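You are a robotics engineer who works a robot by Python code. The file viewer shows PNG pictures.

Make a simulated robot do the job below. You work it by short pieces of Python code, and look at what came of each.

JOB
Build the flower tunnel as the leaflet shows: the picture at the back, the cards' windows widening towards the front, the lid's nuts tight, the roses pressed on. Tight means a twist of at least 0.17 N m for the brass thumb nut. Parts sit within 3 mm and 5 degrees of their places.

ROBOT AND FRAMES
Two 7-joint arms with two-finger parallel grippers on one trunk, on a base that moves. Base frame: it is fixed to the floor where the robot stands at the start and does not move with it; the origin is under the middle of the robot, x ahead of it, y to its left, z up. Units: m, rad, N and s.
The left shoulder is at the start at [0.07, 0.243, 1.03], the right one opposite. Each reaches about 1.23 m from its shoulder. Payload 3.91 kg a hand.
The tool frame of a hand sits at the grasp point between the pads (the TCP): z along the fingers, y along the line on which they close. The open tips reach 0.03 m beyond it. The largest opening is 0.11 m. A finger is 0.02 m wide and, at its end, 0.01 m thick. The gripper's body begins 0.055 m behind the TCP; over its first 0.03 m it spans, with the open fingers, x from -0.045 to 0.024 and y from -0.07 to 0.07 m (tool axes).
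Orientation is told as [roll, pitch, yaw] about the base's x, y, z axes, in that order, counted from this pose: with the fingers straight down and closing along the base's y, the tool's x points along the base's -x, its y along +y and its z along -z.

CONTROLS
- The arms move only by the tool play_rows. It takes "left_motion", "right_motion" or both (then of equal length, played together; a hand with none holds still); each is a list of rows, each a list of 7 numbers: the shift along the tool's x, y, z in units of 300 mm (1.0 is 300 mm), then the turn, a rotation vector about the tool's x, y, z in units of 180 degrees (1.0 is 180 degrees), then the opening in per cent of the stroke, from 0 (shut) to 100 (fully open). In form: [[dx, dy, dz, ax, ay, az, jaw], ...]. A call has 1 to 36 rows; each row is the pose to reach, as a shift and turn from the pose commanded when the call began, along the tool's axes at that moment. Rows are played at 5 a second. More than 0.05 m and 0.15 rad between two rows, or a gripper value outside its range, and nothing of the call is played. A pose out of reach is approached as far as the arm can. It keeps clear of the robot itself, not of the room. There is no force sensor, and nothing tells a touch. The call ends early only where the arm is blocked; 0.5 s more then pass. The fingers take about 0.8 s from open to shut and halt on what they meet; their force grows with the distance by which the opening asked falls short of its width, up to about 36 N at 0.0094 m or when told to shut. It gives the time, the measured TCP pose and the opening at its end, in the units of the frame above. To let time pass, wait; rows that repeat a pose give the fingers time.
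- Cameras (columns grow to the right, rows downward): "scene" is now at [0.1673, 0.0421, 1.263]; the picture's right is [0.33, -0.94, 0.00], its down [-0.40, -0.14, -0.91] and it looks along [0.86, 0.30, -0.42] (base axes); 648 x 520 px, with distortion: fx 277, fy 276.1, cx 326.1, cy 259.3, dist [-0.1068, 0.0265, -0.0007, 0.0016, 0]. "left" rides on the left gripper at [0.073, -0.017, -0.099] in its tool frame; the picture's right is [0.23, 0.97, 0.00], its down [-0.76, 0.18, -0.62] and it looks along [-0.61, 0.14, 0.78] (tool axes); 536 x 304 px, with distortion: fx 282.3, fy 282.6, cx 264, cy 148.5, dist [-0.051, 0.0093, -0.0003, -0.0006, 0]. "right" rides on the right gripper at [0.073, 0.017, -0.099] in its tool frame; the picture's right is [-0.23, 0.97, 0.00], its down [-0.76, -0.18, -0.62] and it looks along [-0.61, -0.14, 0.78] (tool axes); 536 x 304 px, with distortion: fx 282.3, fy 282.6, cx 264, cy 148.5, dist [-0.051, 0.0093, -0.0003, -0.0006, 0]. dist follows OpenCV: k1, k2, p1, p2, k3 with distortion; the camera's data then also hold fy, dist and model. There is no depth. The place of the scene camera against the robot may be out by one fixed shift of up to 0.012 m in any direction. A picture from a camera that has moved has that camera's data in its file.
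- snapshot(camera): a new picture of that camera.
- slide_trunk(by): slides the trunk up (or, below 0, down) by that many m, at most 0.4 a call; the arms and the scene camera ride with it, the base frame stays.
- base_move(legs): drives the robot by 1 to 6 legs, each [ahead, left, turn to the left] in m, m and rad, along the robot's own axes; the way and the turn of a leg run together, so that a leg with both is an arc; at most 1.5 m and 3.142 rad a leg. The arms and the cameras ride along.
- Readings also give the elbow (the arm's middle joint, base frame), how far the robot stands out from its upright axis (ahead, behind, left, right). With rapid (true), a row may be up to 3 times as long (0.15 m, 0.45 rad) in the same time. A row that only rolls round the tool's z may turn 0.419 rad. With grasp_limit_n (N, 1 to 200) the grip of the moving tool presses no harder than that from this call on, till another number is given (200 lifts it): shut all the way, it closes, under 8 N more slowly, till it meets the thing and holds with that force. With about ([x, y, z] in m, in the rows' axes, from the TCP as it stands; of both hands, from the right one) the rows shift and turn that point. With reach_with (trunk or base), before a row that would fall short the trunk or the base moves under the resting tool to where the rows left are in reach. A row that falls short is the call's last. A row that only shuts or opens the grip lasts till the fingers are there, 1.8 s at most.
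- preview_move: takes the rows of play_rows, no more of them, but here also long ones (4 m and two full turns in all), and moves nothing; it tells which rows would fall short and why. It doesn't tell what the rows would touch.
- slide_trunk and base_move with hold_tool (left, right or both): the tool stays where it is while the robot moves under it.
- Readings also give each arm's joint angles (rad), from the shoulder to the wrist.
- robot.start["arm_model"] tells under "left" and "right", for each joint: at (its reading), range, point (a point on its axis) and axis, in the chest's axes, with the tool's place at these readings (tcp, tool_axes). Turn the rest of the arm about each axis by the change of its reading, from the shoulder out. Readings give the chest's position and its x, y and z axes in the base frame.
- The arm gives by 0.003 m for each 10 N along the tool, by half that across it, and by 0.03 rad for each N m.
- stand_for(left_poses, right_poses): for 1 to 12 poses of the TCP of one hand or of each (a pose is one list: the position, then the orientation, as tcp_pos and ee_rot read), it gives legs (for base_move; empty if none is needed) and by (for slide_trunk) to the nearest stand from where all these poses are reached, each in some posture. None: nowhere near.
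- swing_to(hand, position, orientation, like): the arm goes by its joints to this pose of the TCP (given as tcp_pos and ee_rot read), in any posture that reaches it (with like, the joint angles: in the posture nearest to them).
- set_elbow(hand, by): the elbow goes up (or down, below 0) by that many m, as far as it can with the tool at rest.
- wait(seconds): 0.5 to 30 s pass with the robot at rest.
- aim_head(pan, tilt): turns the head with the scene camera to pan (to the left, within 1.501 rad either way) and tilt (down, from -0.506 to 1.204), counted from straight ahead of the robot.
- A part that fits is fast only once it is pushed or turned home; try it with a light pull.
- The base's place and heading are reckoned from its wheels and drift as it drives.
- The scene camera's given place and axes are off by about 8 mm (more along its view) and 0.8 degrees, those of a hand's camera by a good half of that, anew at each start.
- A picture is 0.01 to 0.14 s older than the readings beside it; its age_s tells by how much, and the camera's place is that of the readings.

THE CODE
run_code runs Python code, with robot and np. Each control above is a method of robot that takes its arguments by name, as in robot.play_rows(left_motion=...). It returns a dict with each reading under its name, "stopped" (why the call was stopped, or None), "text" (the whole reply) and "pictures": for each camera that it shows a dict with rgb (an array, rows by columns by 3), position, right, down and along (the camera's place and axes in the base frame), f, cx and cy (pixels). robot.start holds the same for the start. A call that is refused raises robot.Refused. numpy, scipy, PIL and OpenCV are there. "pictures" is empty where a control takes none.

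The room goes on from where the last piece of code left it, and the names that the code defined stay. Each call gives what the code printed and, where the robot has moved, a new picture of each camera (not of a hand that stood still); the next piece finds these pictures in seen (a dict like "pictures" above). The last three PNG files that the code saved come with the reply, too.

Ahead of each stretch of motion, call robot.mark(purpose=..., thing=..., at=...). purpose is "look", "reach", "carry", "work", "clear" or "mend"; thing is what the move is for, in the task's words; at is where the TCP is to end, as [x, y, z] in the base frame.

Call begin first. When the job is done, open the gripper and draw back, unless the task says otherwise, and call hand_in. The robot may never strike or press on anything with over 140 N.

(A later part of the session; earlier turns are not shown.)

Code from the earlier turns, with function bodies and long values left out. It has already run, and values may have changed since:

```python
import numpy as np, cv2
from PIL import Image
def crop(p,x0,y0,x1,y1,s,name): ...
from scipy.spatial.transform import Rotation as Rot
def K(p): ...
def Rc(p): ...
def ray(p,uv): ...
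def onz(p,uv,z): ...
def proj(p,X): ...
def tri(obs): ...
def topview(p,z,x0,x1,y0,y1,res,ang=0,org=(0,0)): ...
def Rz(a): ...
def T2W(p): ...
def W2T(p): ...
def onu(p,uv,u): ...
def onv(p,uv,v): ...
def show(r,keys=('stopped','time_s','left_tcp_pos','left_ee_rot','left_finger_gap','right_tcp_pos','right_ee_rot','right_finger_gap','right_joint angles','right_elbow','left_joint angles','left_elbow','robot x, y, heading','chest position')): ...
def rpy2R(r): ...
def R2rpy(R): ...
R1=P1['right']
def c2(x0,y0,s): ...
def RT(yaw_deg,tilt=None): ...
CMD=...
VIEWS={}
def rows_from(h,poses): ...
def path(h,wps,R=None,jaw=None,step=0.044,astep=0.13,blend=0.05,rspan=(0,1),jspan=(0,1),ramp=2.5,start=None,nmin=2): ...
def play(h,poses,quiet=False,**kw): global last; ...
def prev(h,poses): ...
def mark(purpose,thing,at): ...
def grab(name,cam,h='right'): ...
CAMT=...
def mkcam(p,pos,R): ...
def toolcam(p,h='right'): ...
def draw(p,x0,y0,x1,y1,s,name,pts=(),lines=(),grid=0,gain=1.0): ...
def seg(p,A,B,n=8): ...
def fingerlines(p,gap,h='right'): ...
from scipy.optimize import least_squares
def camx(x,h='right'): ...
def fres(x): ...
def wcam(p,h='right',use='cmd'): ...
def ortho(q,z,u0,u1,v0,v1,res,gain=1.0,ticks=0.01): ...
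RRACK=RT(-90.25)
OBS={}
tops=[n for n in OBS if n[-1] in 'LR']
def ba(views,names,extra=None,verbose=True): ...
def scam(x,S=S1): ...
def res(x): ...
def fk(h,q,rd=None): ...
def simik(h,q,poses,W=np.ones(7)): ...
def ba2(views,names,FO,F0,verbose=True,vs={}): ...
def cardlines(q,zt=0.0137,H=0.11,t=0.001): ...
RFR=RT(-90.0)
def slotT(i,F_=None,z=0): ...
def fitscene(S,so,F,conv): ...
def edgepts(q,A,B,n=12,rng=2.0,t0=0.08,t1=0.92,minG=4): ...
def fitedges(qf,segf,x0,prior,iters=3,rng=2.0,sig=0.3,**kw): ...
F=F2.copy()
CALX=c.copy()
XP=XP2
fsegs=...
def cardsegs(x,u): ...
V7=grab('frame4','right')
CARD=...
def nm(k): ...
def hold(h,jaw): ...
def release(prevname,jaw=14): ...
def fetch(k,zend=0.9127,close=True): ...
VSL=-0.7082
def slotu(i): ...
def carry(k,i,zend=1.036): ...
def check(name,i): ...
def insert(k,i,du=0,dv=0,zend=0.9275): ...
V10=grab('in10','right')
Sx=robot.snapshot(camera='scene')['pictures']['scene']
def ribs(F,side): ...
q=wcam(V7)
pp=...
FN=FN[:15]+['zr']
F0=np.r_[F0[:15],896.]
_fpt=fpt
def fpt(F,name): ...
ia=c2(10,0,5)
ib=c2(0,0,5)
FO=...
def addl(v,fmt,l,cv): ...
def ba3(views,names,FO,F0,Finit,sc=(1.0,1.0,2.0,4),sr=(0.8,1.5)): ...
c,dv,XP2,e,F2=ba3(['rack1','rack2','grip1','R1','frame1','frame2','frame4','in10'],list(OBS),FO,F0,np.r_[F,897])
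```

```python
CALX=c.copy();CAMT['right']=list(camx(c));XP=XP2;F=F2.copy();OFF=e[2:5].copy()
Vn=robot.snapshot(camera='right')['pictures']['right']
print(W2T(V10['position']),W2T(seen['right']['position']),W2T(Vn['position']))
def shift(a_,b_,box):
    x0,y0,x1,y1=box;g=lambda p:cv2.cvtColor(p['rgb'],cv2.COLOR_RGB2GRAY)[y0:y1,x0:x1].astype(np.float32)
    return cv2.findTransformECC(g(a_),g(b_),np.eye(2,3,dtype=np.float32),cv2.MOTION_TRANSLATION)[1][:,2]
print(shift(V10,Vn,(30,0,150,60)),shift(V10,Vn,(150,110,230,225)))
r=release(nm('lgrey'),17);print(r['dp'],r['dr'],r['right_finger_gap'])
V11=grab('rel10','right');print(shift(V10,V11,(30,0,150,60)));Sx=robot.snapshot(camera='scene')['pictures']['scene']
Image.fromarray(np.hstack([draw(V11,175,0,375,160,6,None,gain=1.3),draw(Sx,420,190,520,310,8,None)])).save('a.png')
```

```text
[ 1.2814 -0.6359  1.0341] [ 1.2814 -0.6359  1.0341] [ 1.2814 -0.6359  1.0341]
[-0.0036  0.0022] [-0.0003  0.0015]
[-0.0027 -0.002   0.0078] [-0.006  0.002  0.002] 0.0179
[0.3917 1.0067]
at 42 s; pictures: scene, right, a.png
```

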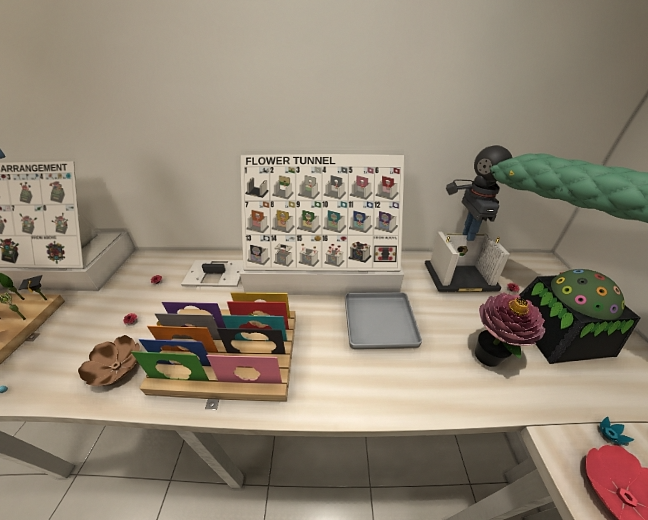

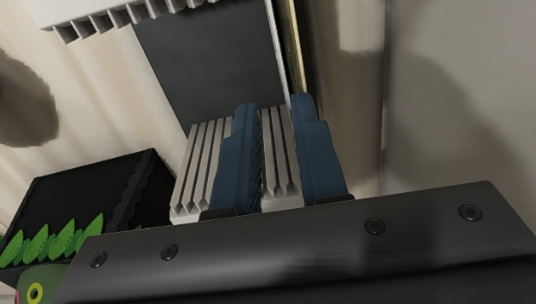

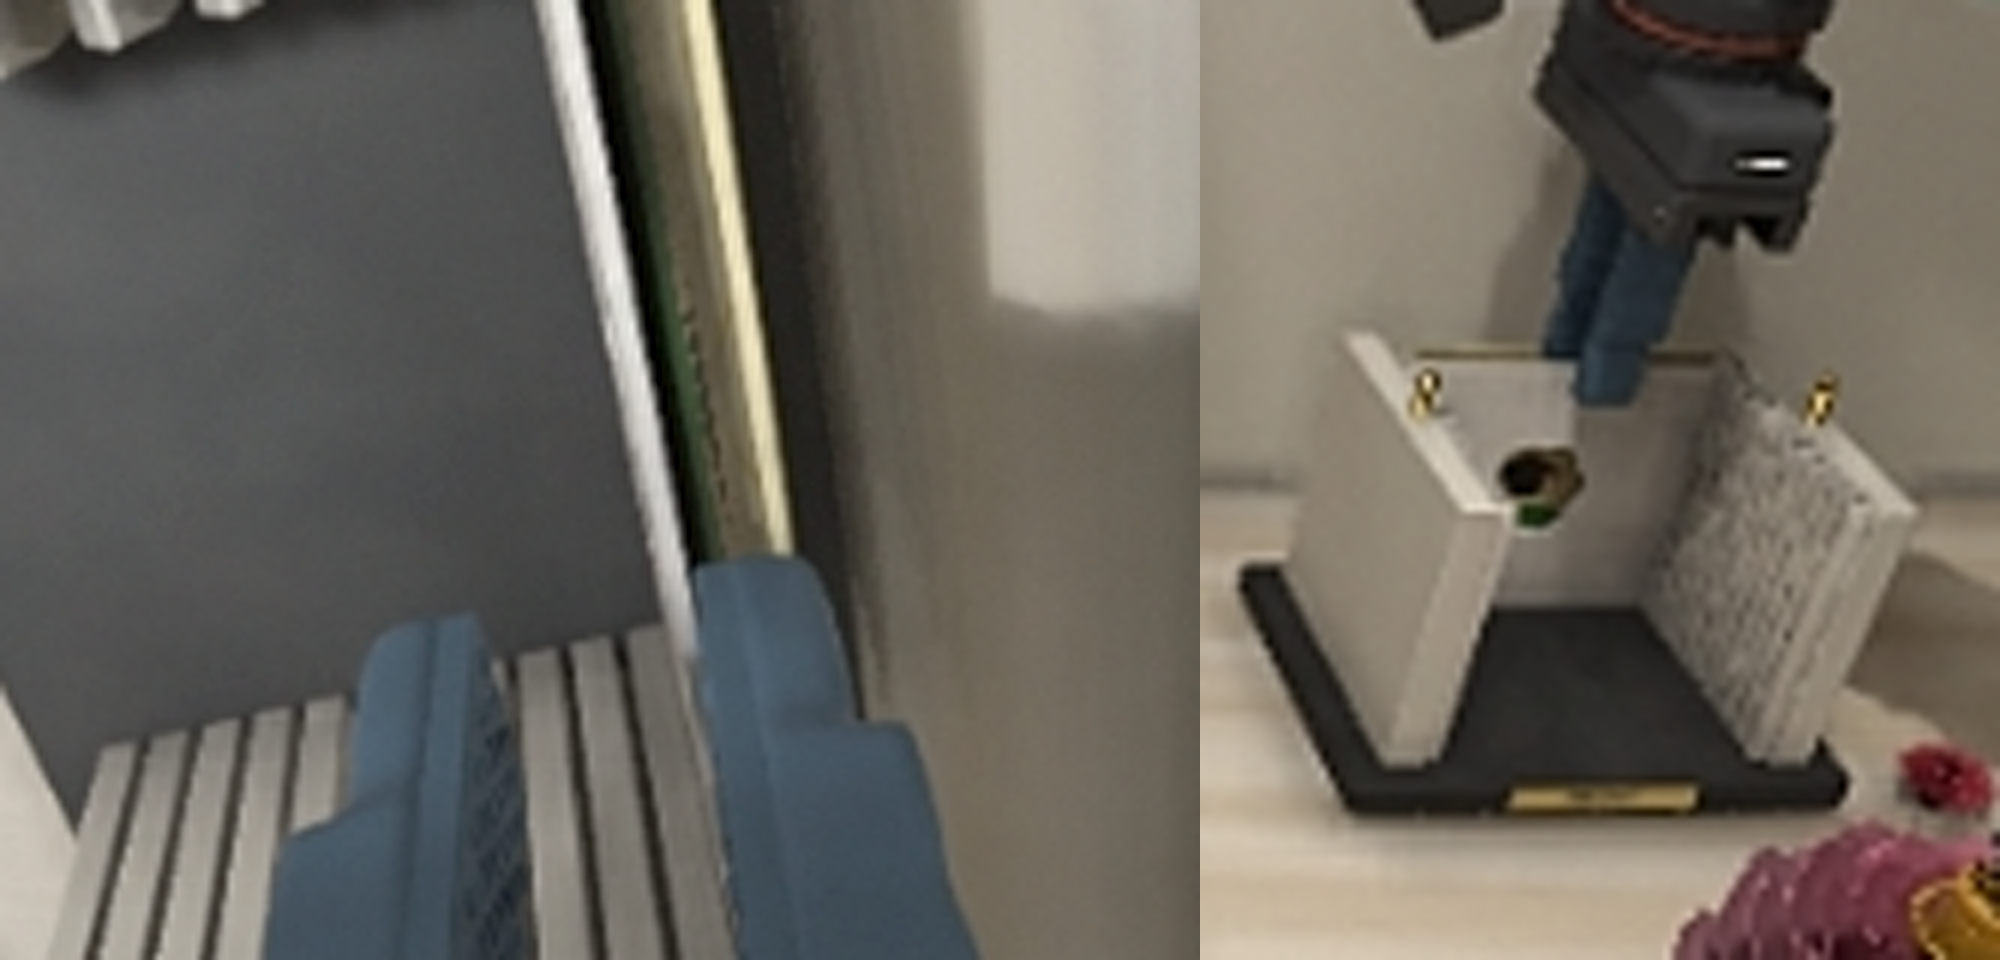

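```python
p=W2T(CMD['right'][0]);mark('mend','frame',p+[-0.007,0,0.03])
ps=[(T2W(p+d),RFR,17.) for d in ([-0.0015,0,0],[-0.0035,0,0.0005],[-0.0055,0,0.001],[-0.007,0,0.002],[-0.0077,0,0.004],[-0.0077,0,0.009],[-0.0077,0,0.02],[-0.0077,0,0.04],[-0.0077,0,0.05])]
r=play('right',ps)
V12=grab('mend1','right');Sx=robot.snapshot(camera='scene')['pictures']['scene']
q=wcam(V12)
pp=[proj(q,fpt(F,n))[0] for n in ['wall_R_FOt','wall_R_FIt','wall_L_FIt','base_R_B','stud_R_t']+['slot_R_%d_%s'%(j,k) for j in range(12) for k in 'bt']+['rib_L_%d_t'%j for j in range(13)]]
draw(V12,60,0,380,220,5,'a.png',pts=pp,gain=1.2)
draw(Sx,420,190,520,310,8,'b.png')
```

```text
t=44.2 n=9 stop=None cmd=[ 1.2606 -0.7082  0.9775] err(mm)=[-3.1 -3.2  1.9] rot(mrad)=[-5.  5. -0.] gap=0.0188 elbow=[ 0.82 -0.97  1.18] q=[1.749, 0.979, -1.738, 1.602, -1.478, 1.548, -0.953] chestz=1.1305
at 44 s; pictures: scene, right, a.png, b.png
```

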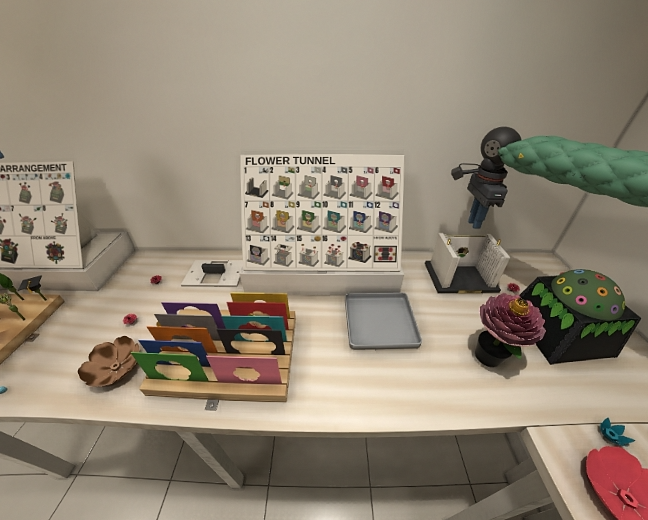

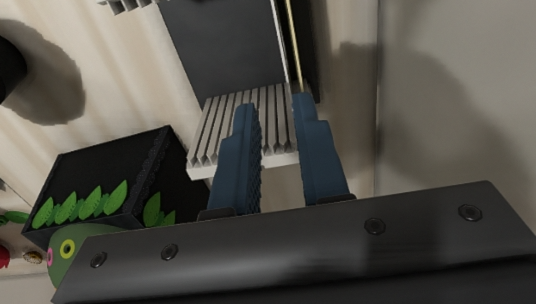

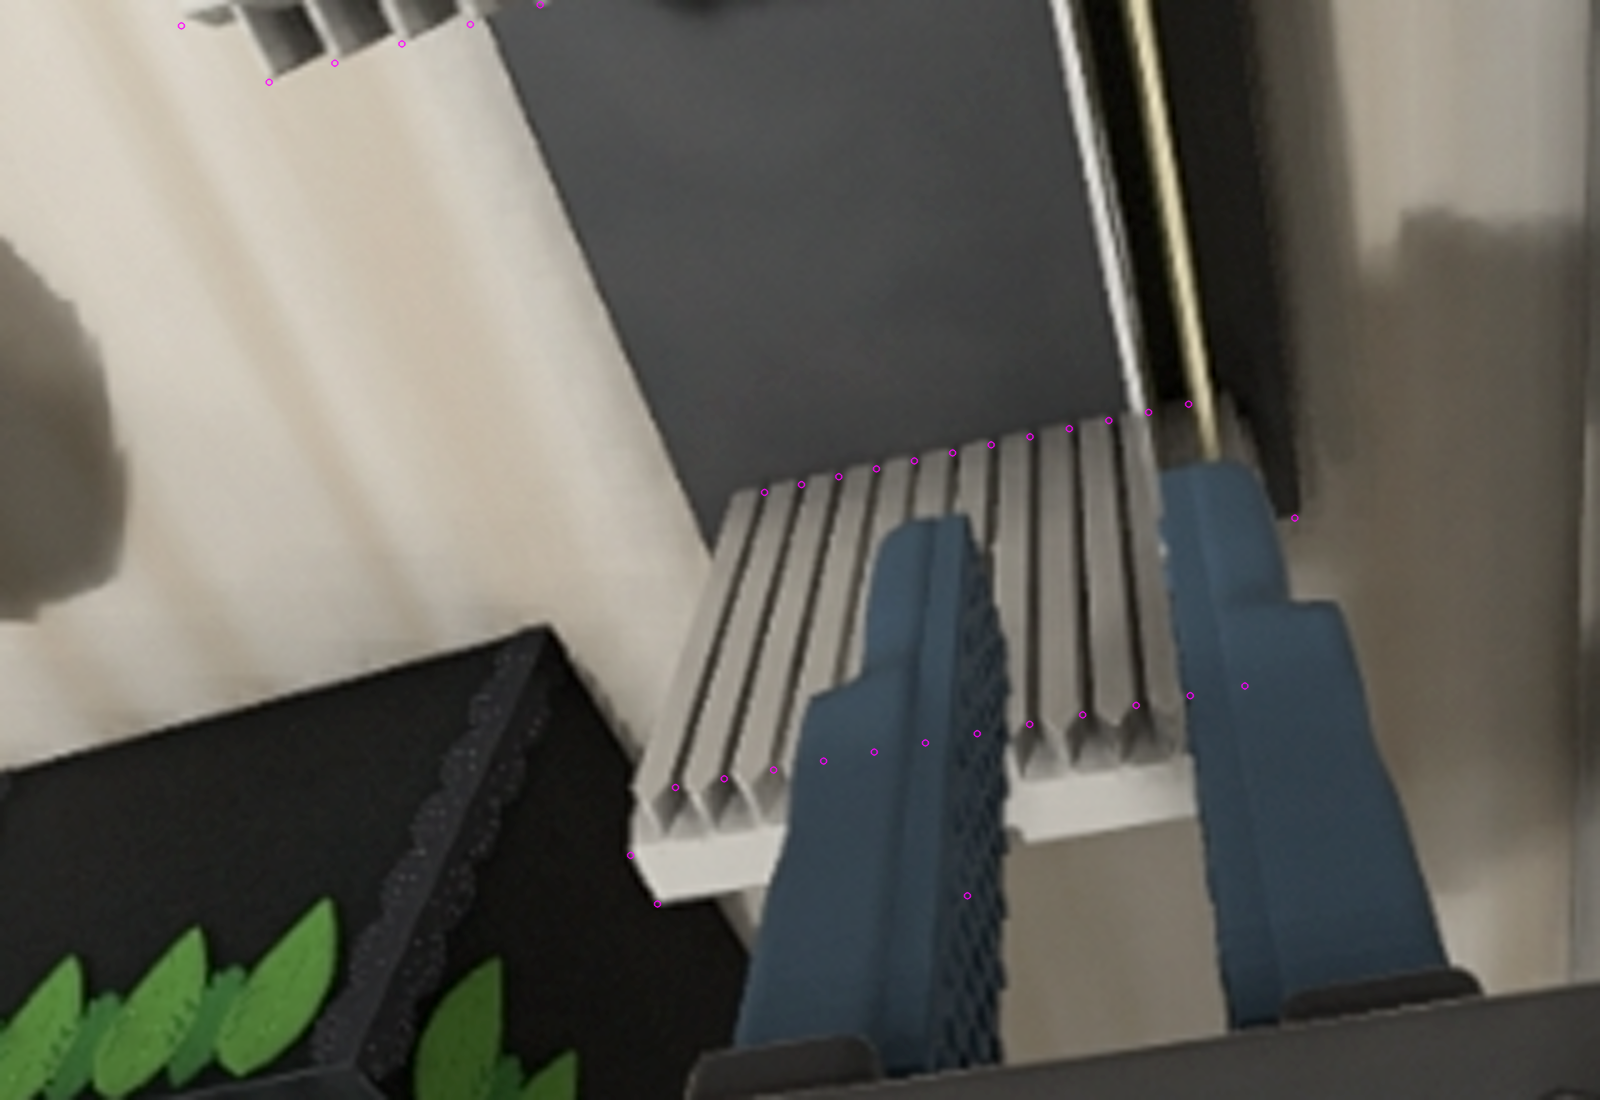

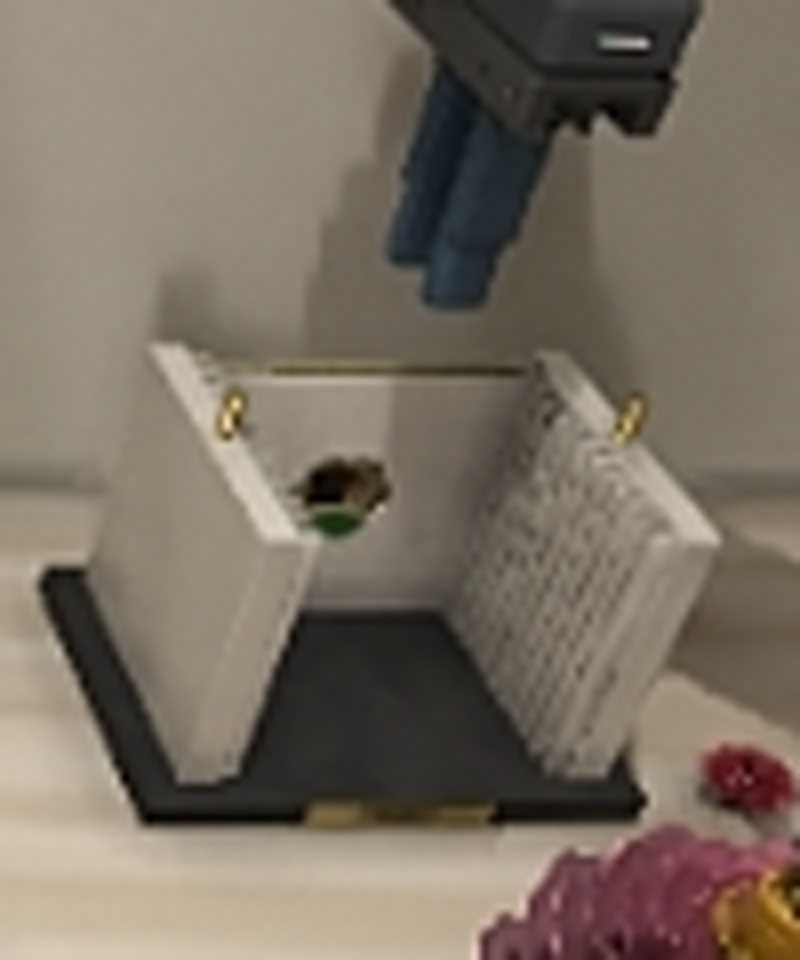

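```python
ZG=0.9155;ZREL=0.9348
def fetch(k):
    u,v=CARD[k];p=W2T(CMD['right'][0])
    mark('reach',nm(k),[u,v,ZG])
    ps=path('right',[[p[0],p[1],1.005],[min(1.12,p[0]-0.06),-0.56,1.02],[u,v,1.005],[u,v,ZG]],R=RRACK,blend=[0.04,0.12,0.045],ramp=3.5)
    ps+=[(ps[-1][0],ps[-1][1],0.)]
    return play('right',ps)
def check(name,i):
    V=grab(name,'right');Sx=robot.snapshot(camera='scene')['pictures']['scene'];V['scene']=Sx
    q=wcam(V)
    pp=[proj(q,fpt(F,n))[0] for n in ['wall_R_BOt','wall_R_BIt','wall_R_FOt','wall_R_FIt','stud_R_t']+['slot_R_%d_%s'%(j,k) for j in range(12) for k in 'bt']]
    qt=toolcam(V)
    A=draw(V,190,0,390,150,5,None,pts=pp,lines=[seg(qt,[0.065,0.00075,0.132],[0.0,0.00075,0.132])[-4:]],gain=1.3)
    # scene: align on the frame, then show where the card should hang
    xs,s,E=fitedges(lambda x:scam(x,Sx),lambda x:[(fpt(F,a_),fpt(F,b_)) for a_,b_ in fsegs],np.array([9,9,-4.2,2.7,-2.5,-3.2]),np.array([1,1,1,3,3,3.]))
    qs=scam(xs,Sx);t=W2T(CMD['right'][0])
    cs=cardsegs([F[1],(t[2]-0.1326)*1e3,0],t[0])
    B=draw(Sx,420,190,520,297,7,None,pts=[proj(qs,cs[j][0])[0] for j in range(4)])
    B=np.pad(B,((0,A.shape[0]-B.shape[0]),(0,0),(0,0)))
    Image.fromarray(np.hstack([A,B])).save('a.png');return V
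r=fetch('dgrey');grab('g_dgrey','right')
r=carry('dgrey',9,zend=1.04);V=check('hov9',9)
```

```text
t=50.4 n=25 stop=None cmd=[0.9732 0.0092 0.9155] err(mm)=[-1.7 -3.1 -0.1] rot(mrad)=[-8.   2.  -2.6] gap=0.0011 elbow=[ 1.02 -0.49  1.2 ] q=[1.71, -0.031, -1.723, 1.761, -1.468, 1.393, 0.213] chestz=1.1277
t=55.8 n=25 stop=None cmd=[ 1.2593 -0.7082  1.04  ] err(mm)=[-2.  -3.1  1.8] rot(mrad)=[-4.  3.  3.] gap=0.0011 elbow=[ 0.82 -0.97  1.19] q=[1.758, 0.976, -1.634, 1.588, -1.47, 1.658, -0.955] chestz=1.13
at 56 s; pictures: scene, right, a.png
```

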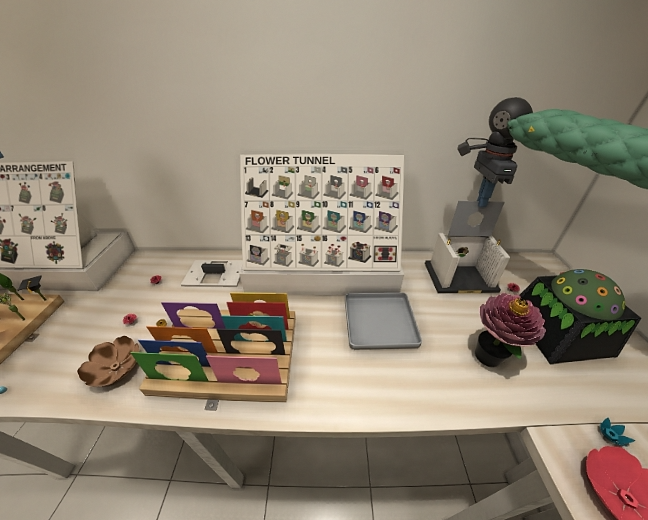

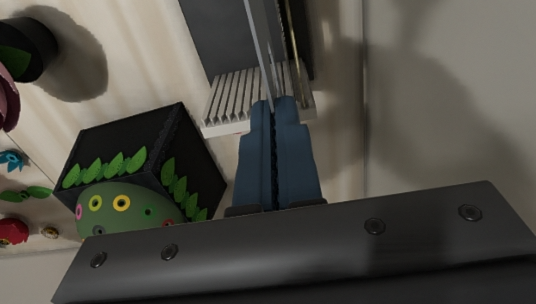

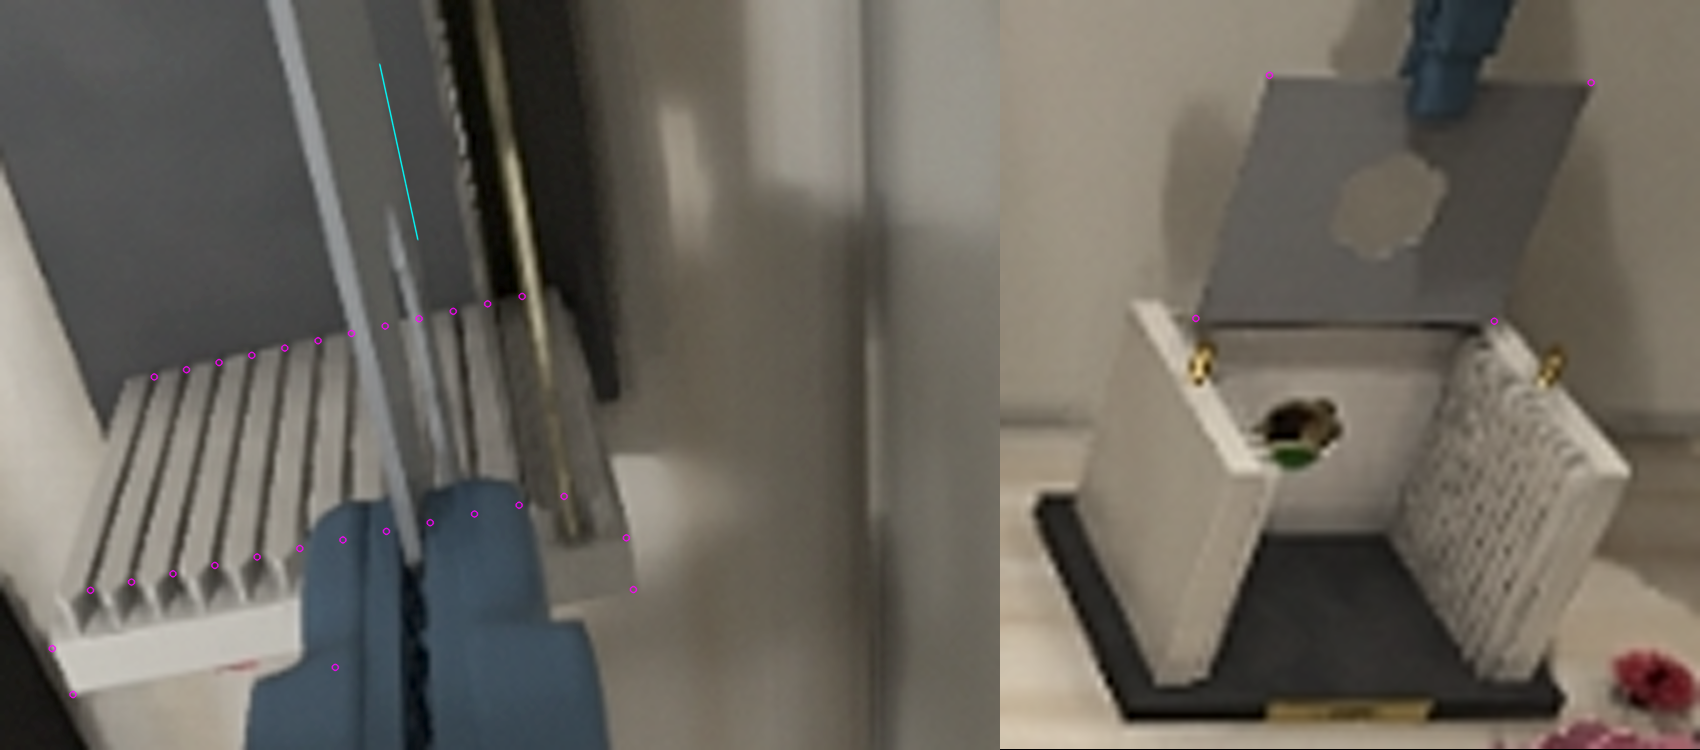

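```python
def insert(k,i,du=0,dv=0,zend=ZREL):
    u=slotu(i)+du;v=VSL+dv;z0=W2T(CMD['right'][0])[2]
    mark('carry',nm(k),[u,v,zend])
    zs=[z0-0.005,z0-0.012,z0-0.021,z0-0.033,z0-0.052,z0-0.073,zend+0.015,zend+0.004,zend]
    r=play('right',[(T2W([u,v,z]),RFR,0.) for z in zs])
    assert r['stopped'] is None and r['dp'][2]<0.0045,'contact?'
    r=release(nm(k),17)
    V=grab('rel%d'%i,'right');Sx=robot.snapshot(camera='scene')['pictures']['scene'];print('released',np.round(r['dp']*1e3,1))
    Image.fromarray(np.hstack([draw(V,190,0,390,150,5,None,gain=1.3),draw(Sx,420,200,520,300,7.5,None)])).save('b.png')
insert('dgrey',9)
```

```text
t=57.9 n=9 stop=None cmd=[ 1.2593 -0.7082  0.9348] err(mm)=[-1.4 -2.9  0.9] rot(mrad)=[-4.  1.  3.] gap=0.0011 elbow=[ 0.82 -0.98  1.16] q=[1.67, 0.984, -1.7, 1.609, -1.522, 1.52, -0.949] chestz=1.1262
released [-1.4 -3.   0.8]
at 59 s; pictures: scene, right, b.png
```

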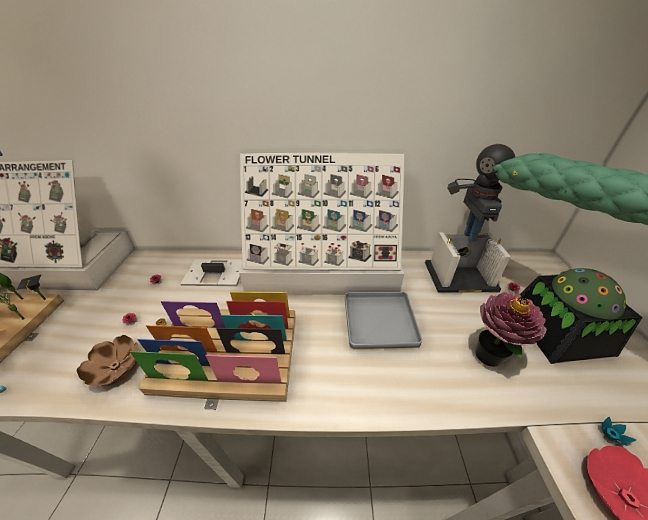

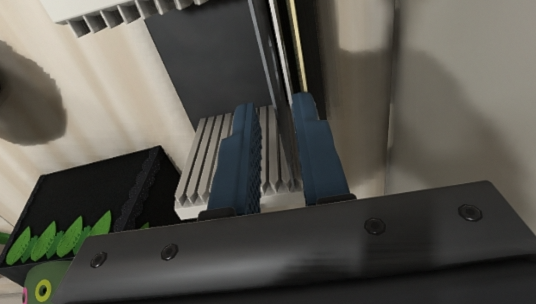

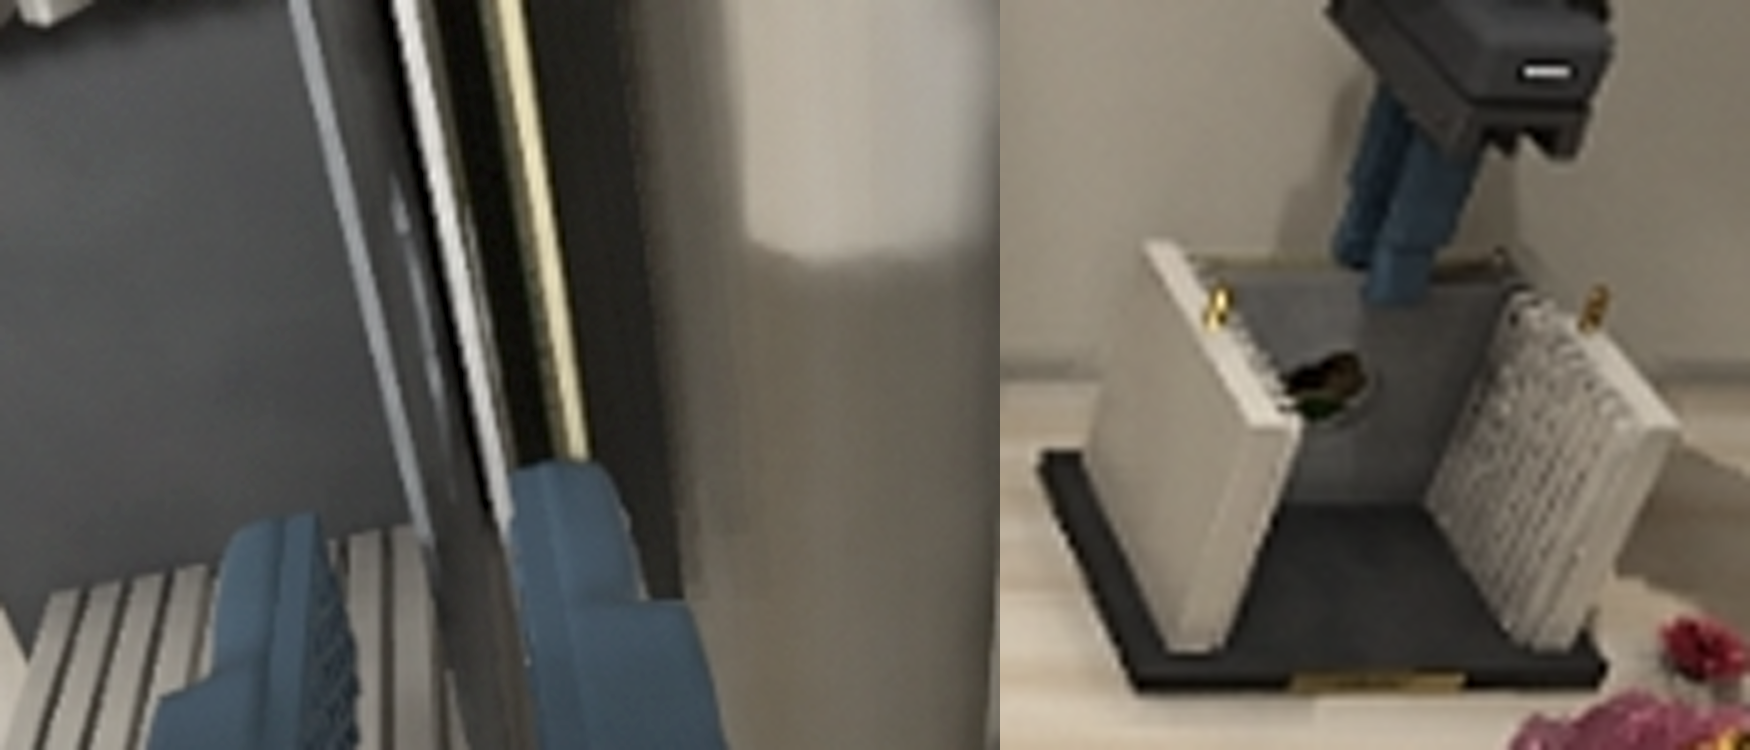

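```python
r=fetch('pink');grab('g_pink','right')
r=carry('pink',8,zend=1.04);V=check('hov8',8)
```

```text
t=64.9 n=24 stop=None cmd=[ 0.8716 -0.1415  0.9155] err(mm)=[-2.  -2.9  1.2] rot(mrad)=[-2.   0.  -0.6] gap=0.0009 elbow=[ 1.02 -0.62  1.2 ] q=[1.702, 0.204, -1.712, 2.197, -1.543, 1.405, 0.422] chestz=1.1285
t=70.0 n=23 stop=None cmd=[ 1.2503 -0.7082  1.04  ] err(mm)=[-0.9 -4.5  3.3] rot(mrad)=[ 0.  2. -5.] gap=0.0009 elbow=[ 0.82 -0.98  1.18] q=[1.731, 0.993, -1.592, 1.614, -1.482, 1.676, -0.935] chestz=1.1296
at 70 s; pictures: scene, right, a.png
```

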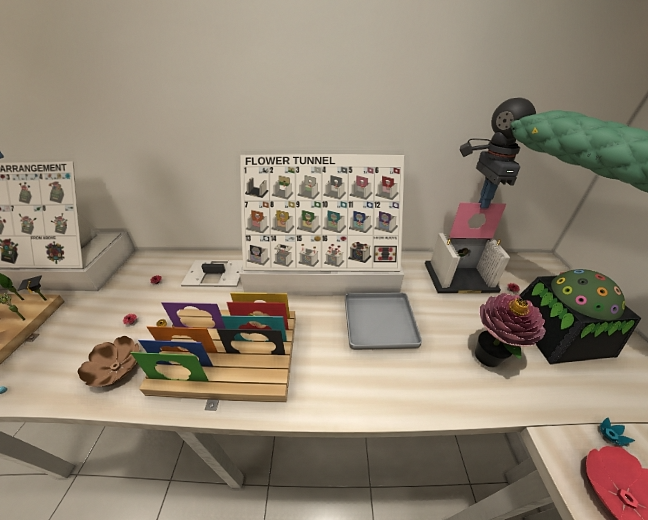

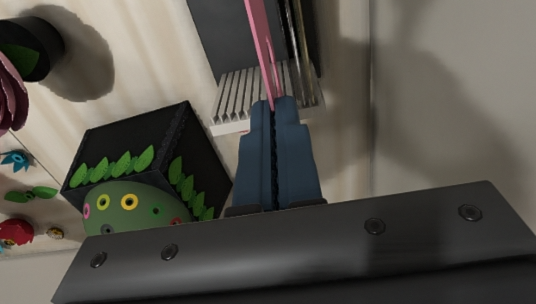

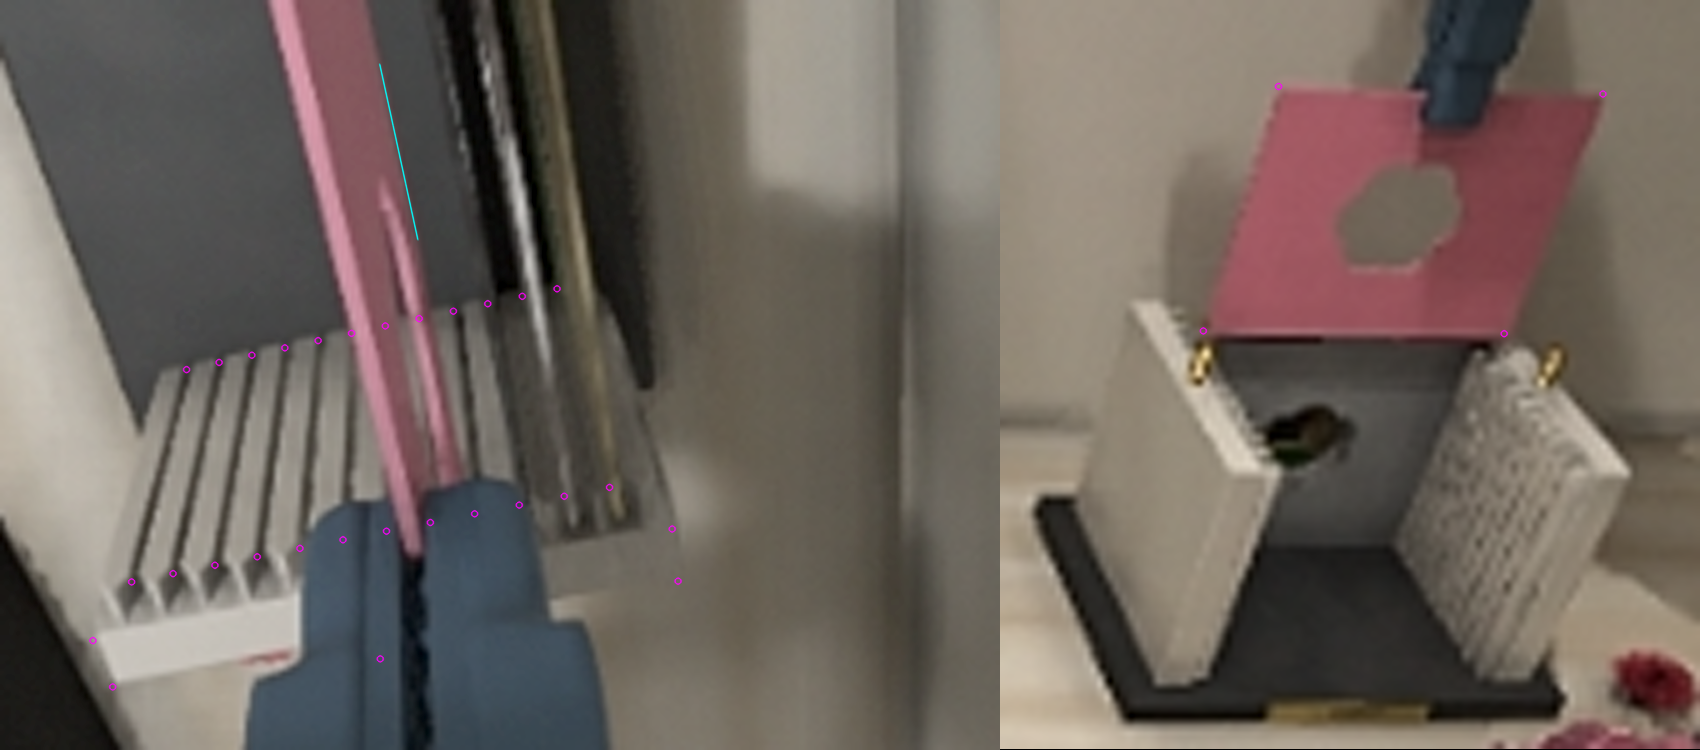

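```python
r=robot.set_elbow(hand='right',by=0.16);last=r
print(r['stopped'],W2T(np.array(r['right_tcp_pos'])-CMD['right'][0])*1e3,W2T(Rot.from_matrix(rpy2R(r['right_ee_rot'])@CMD['right'][1].T).as_rotvec())*1e3,W2T(r['right_elbow']),r['right_joint angles'])
V=check('hov8b',8)
```

```text
None [-2.0491 -4.0197  1.7   ] [-3.004   3.997   1.9929] [ 0.803  -0.9392  1.334 ] [2.217, 0.873, -2.313, 1.613, -1.176, 1.351, -1.025]
at 72 s; pictures: scene, a.png
```

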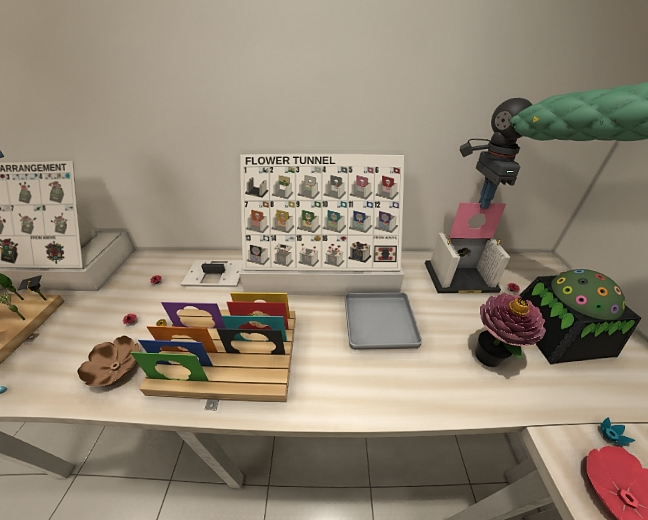

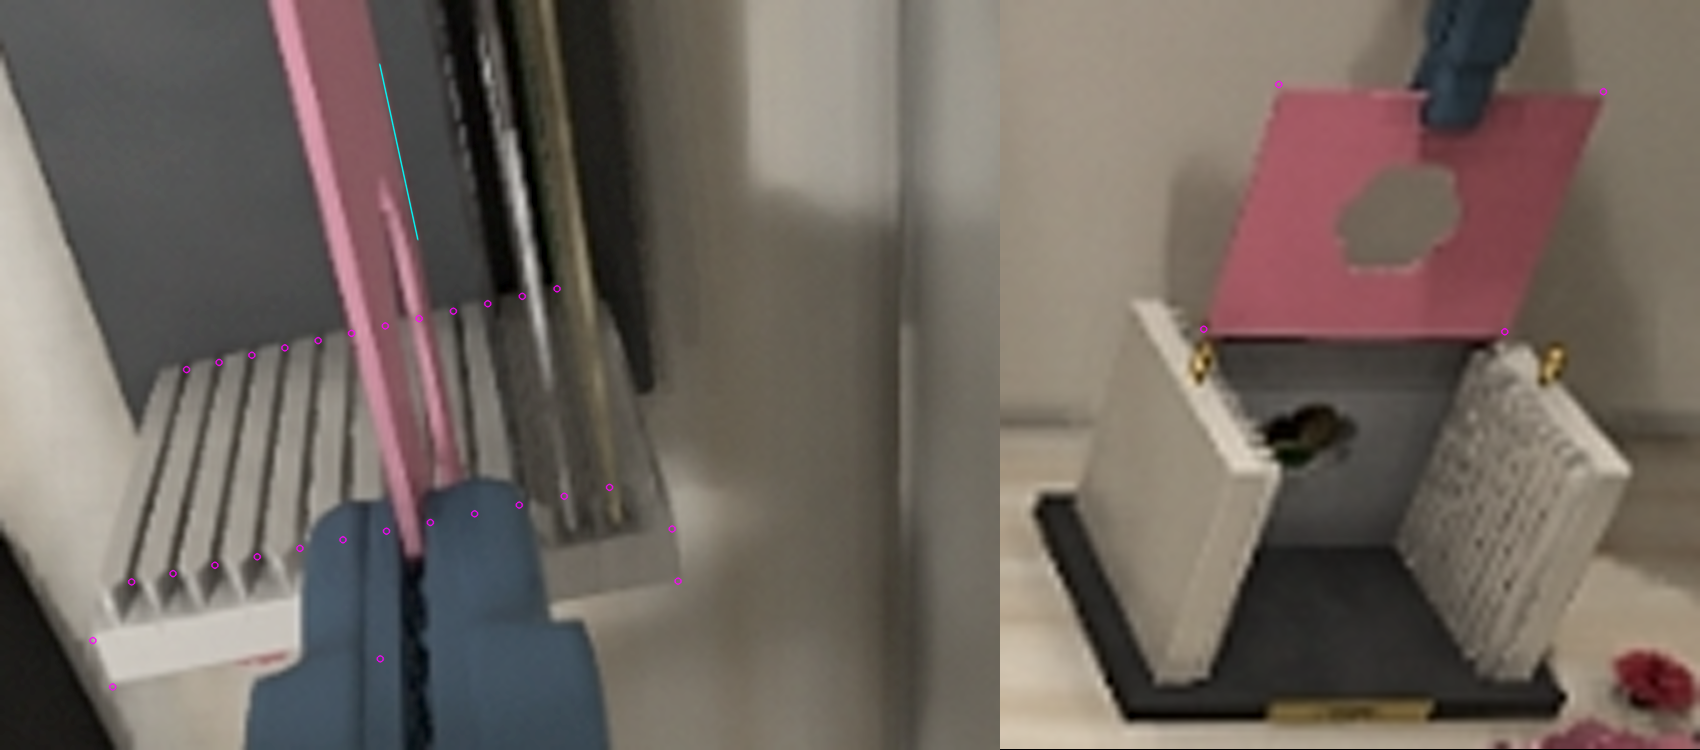

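```python
insert('pink',8)
u,v=CARD['red'];p=W2T(CMD['right'][0])
ps=path('right',[[p[0],p[1],1.005],[1.12,-0.56,1.02],[u,v,1.005],[u,v,ZG]],R=RRACK,blend=[0.04,0.12,0.045],ramp=3.5)
for q_,e_ in simik('right',last['right_joint angles'],ps)[::4]: print(np.round(q_,2),np.round(e_,2))
print(robot.preview_move(right_motion=rows_from('right',ps))['text'])
```

```text
t=74.2 n=9 stop=None cmd=[ 1.2503 -0.7082  0.9348] err(mm)=[-1.5 -3.1  1.1] rot(mrad)=[-5.  4.  2.] gap=0.0009 elbow=[ 0.82 -0.96  1.25] q=[1.969, 0.935, -2.138, 1.634, -1.351, 1.319, -0.965] chestz=1.1293
released [-2.4 -1.8  1.7]
[ 1.96  0.91 -2.13  1.61 -1.34  1.32 -0.97] [ 0.83 -0.95  1.25]
[ 2.07  0.92 -2.11  1.78 -1.31  1.39 -0.81] [ 0.81 -0.96  1.28]
[ 2.09  0.8  -2.07  2.01 -1.29  1.34 -0.48] [ 0.85 -0.91  1.31]
[ 2.06  0.54 -2.    2.03 -1.25  1.26 -0.21] [ 0.92 -0.79  1.34]
[ 2.03  0.24 -1.92  1.94 -1.21  1.21 -0.  ] [ 0.98 -0.64  1.36]
[ 1.95  0.16 -2.    1.92 -1.32  1.12  0.06] [ 1.   -0.6   1.31]
every row is in reach
at 75 s; pictures: scene, right, b.png
```

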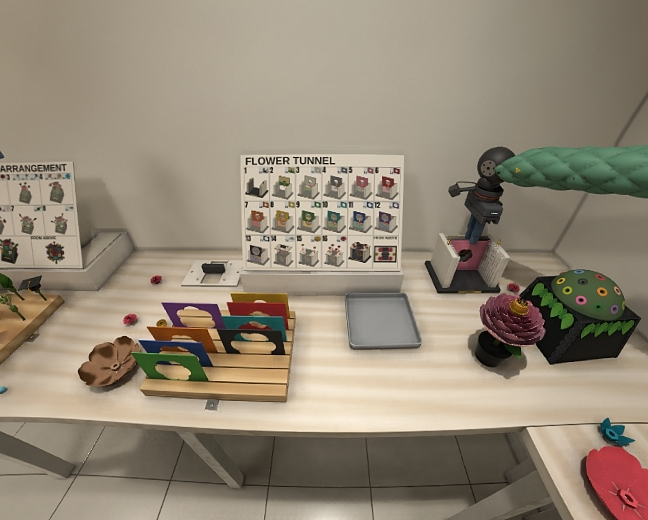

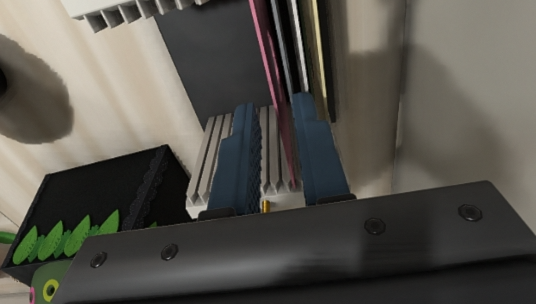

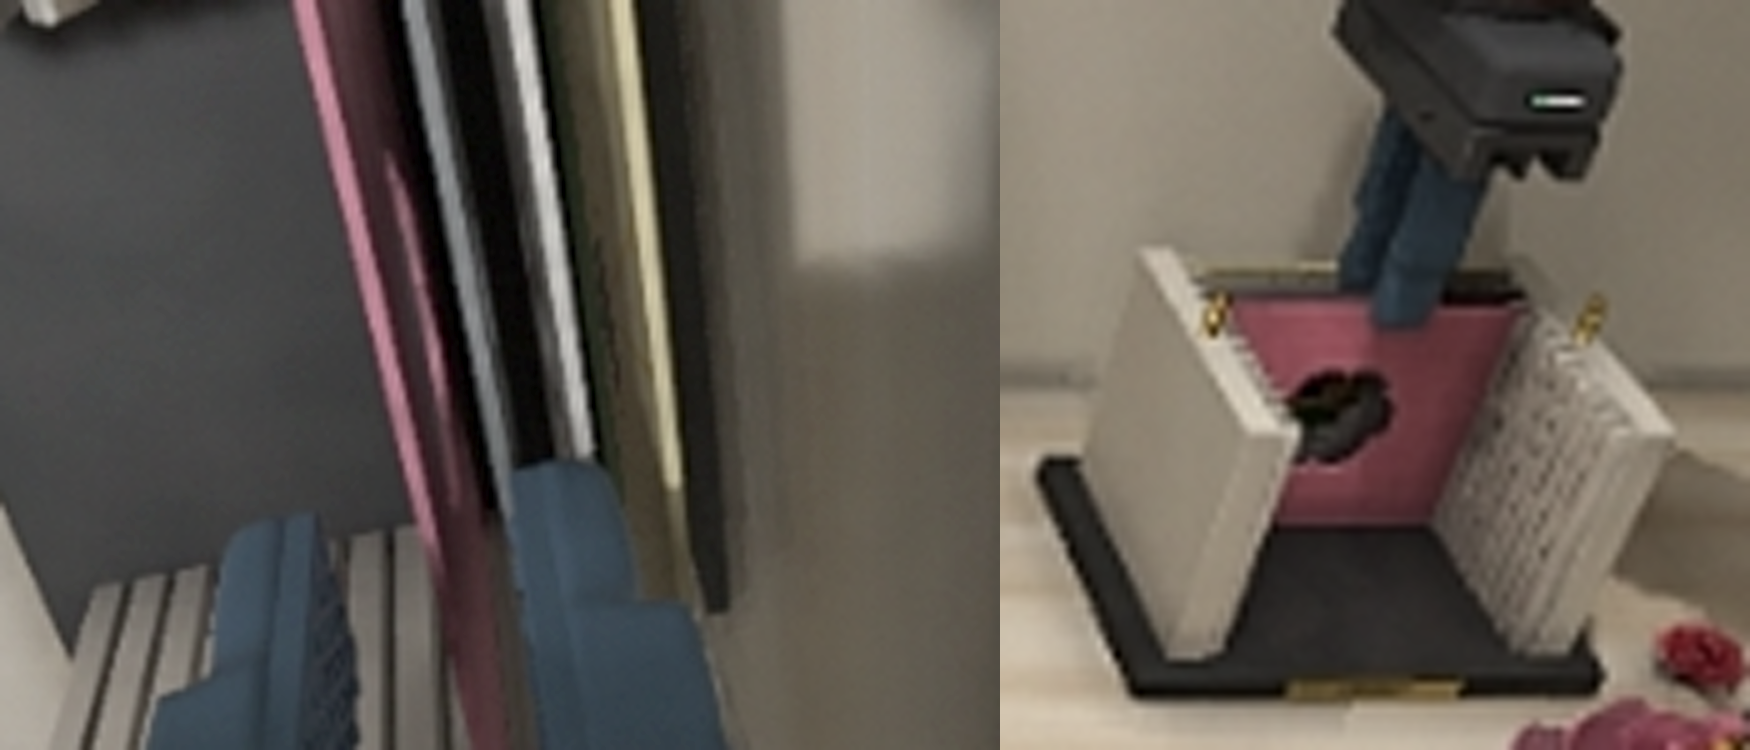

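```python
def side(): 
    x,y,h=last['robot x, y, heading'];b_=W2T([x,y,0]);print('base',b_[:2],'rightmost v',b_[1]-last['stands out'][3])
r=fetch('red');grab('g_red','right')
r=carry('red',7,zend=1.04);V=check('hov7',7);side()
```

```text
t=80.6 n=22 stop=None cmd=[ 1.007  -0.1415  0.9155] err(mm)=[-2.5 -3.6  2.1] rot(mrad)=[-3.   2.   0.4] gap=0.0009 elbow=[ 0.99 -0.6   1.33] q=[1.967, 0.176, -1.995, 1.962, -1.319, 1.117, 0.082] chestz=1.1289
t=85.2 n=21 stop=None cmd=[ 1.2412 -0.7082  1.04  ] err(mm)=[-1.1 -2.5  1.5] rot(mrad)=[-5.  1. -5.] gap=0.0009 elbow=[ 0.8  -0.96  1.27] q=[2.049, 0.96, -2.046, 1.639, -1.314, 1.48, -0.958] chestz=1.1309
base [ 0.421  -0.3007] rightmost v -1.060678574413427
at 85 s; pictures: scene, right, a.png
```

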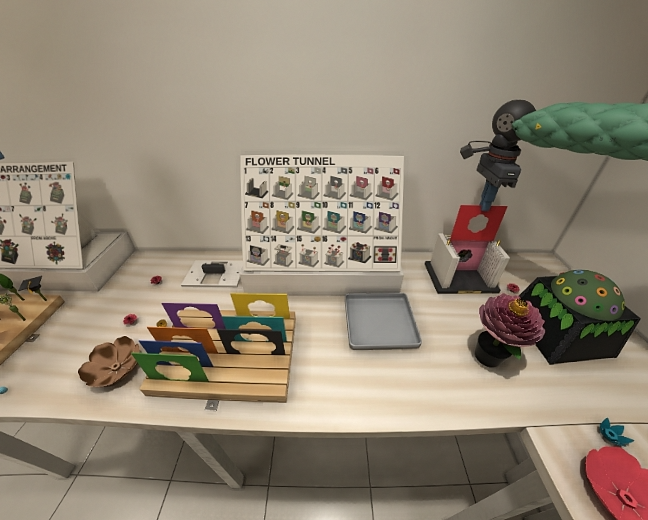

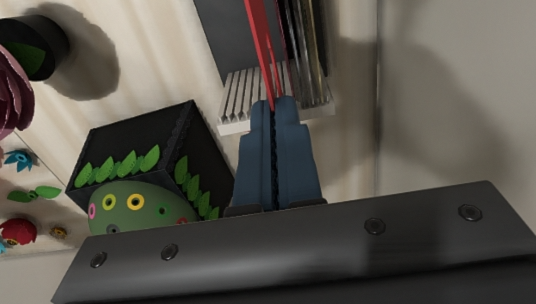

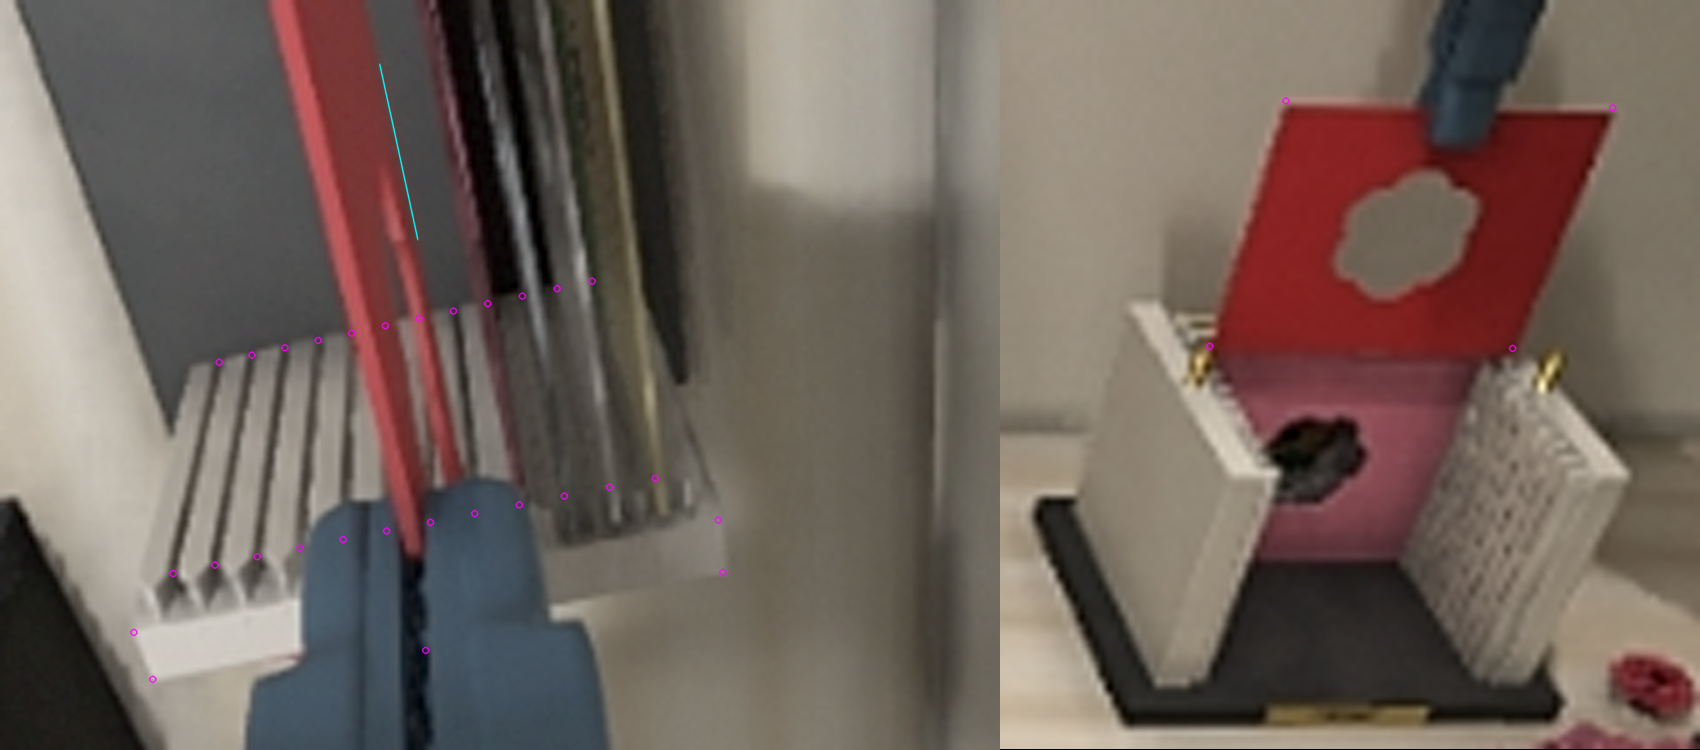

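```python
insert('red',7);side()
r=fetch('orange');grab('g_orange','right')
r=carry('orange',6,zend=1.04);V=check('hov6',6);side()
```

```text
t=87.5 n=9 stop=None cmd=[ 1.2412 -0.7082  0.9348] err(mm)=[-0.2 -4.6  3.1] rot(mrad)=[-5.  1. -5.] gap=0.001 elbow=[ 0.81 -0.97  1.24] q=[1.953, 0.96, -2.1, 1.658, -1.375, 1.344, -0.942] chestz=1.1287
released [-0.4 -4.6  2.9]
base [ 0.421  -0.3007] rightmost v -1.0616785744134272
t=94.5 n=26 stop=None cmd=[0.9392 0.009  0.9155] err(mm)=[-2.  -2.3  0.3] rot(mrad)=[-2.   5.   1.4] gap=0.0012 elbow=[ 1.   -0.46  1.31] q=[1.927, -0.093, -1.901, 1.82, -1.292, 1.145, 0.23] chestz=1.1314
t=99.9 n=25 stop=None cmd=[ 1.2322 -0.7082  1.04  ] err(mm)=[-1.3 -1.7  2.3] rot(mrad)=[-3.  0. -3.] gap=0.0012 elbow=[ 0.8  -0.97  1.25] q=[2.005, 0.988, -1.97, 1.663, -1.344, 1.518, -0.941] chestz=1.1284
base [ 0.421  -0.3007] rightmost v -1.067678574413427
at 100 s; pictures: scene, right, b.png, a.png
```

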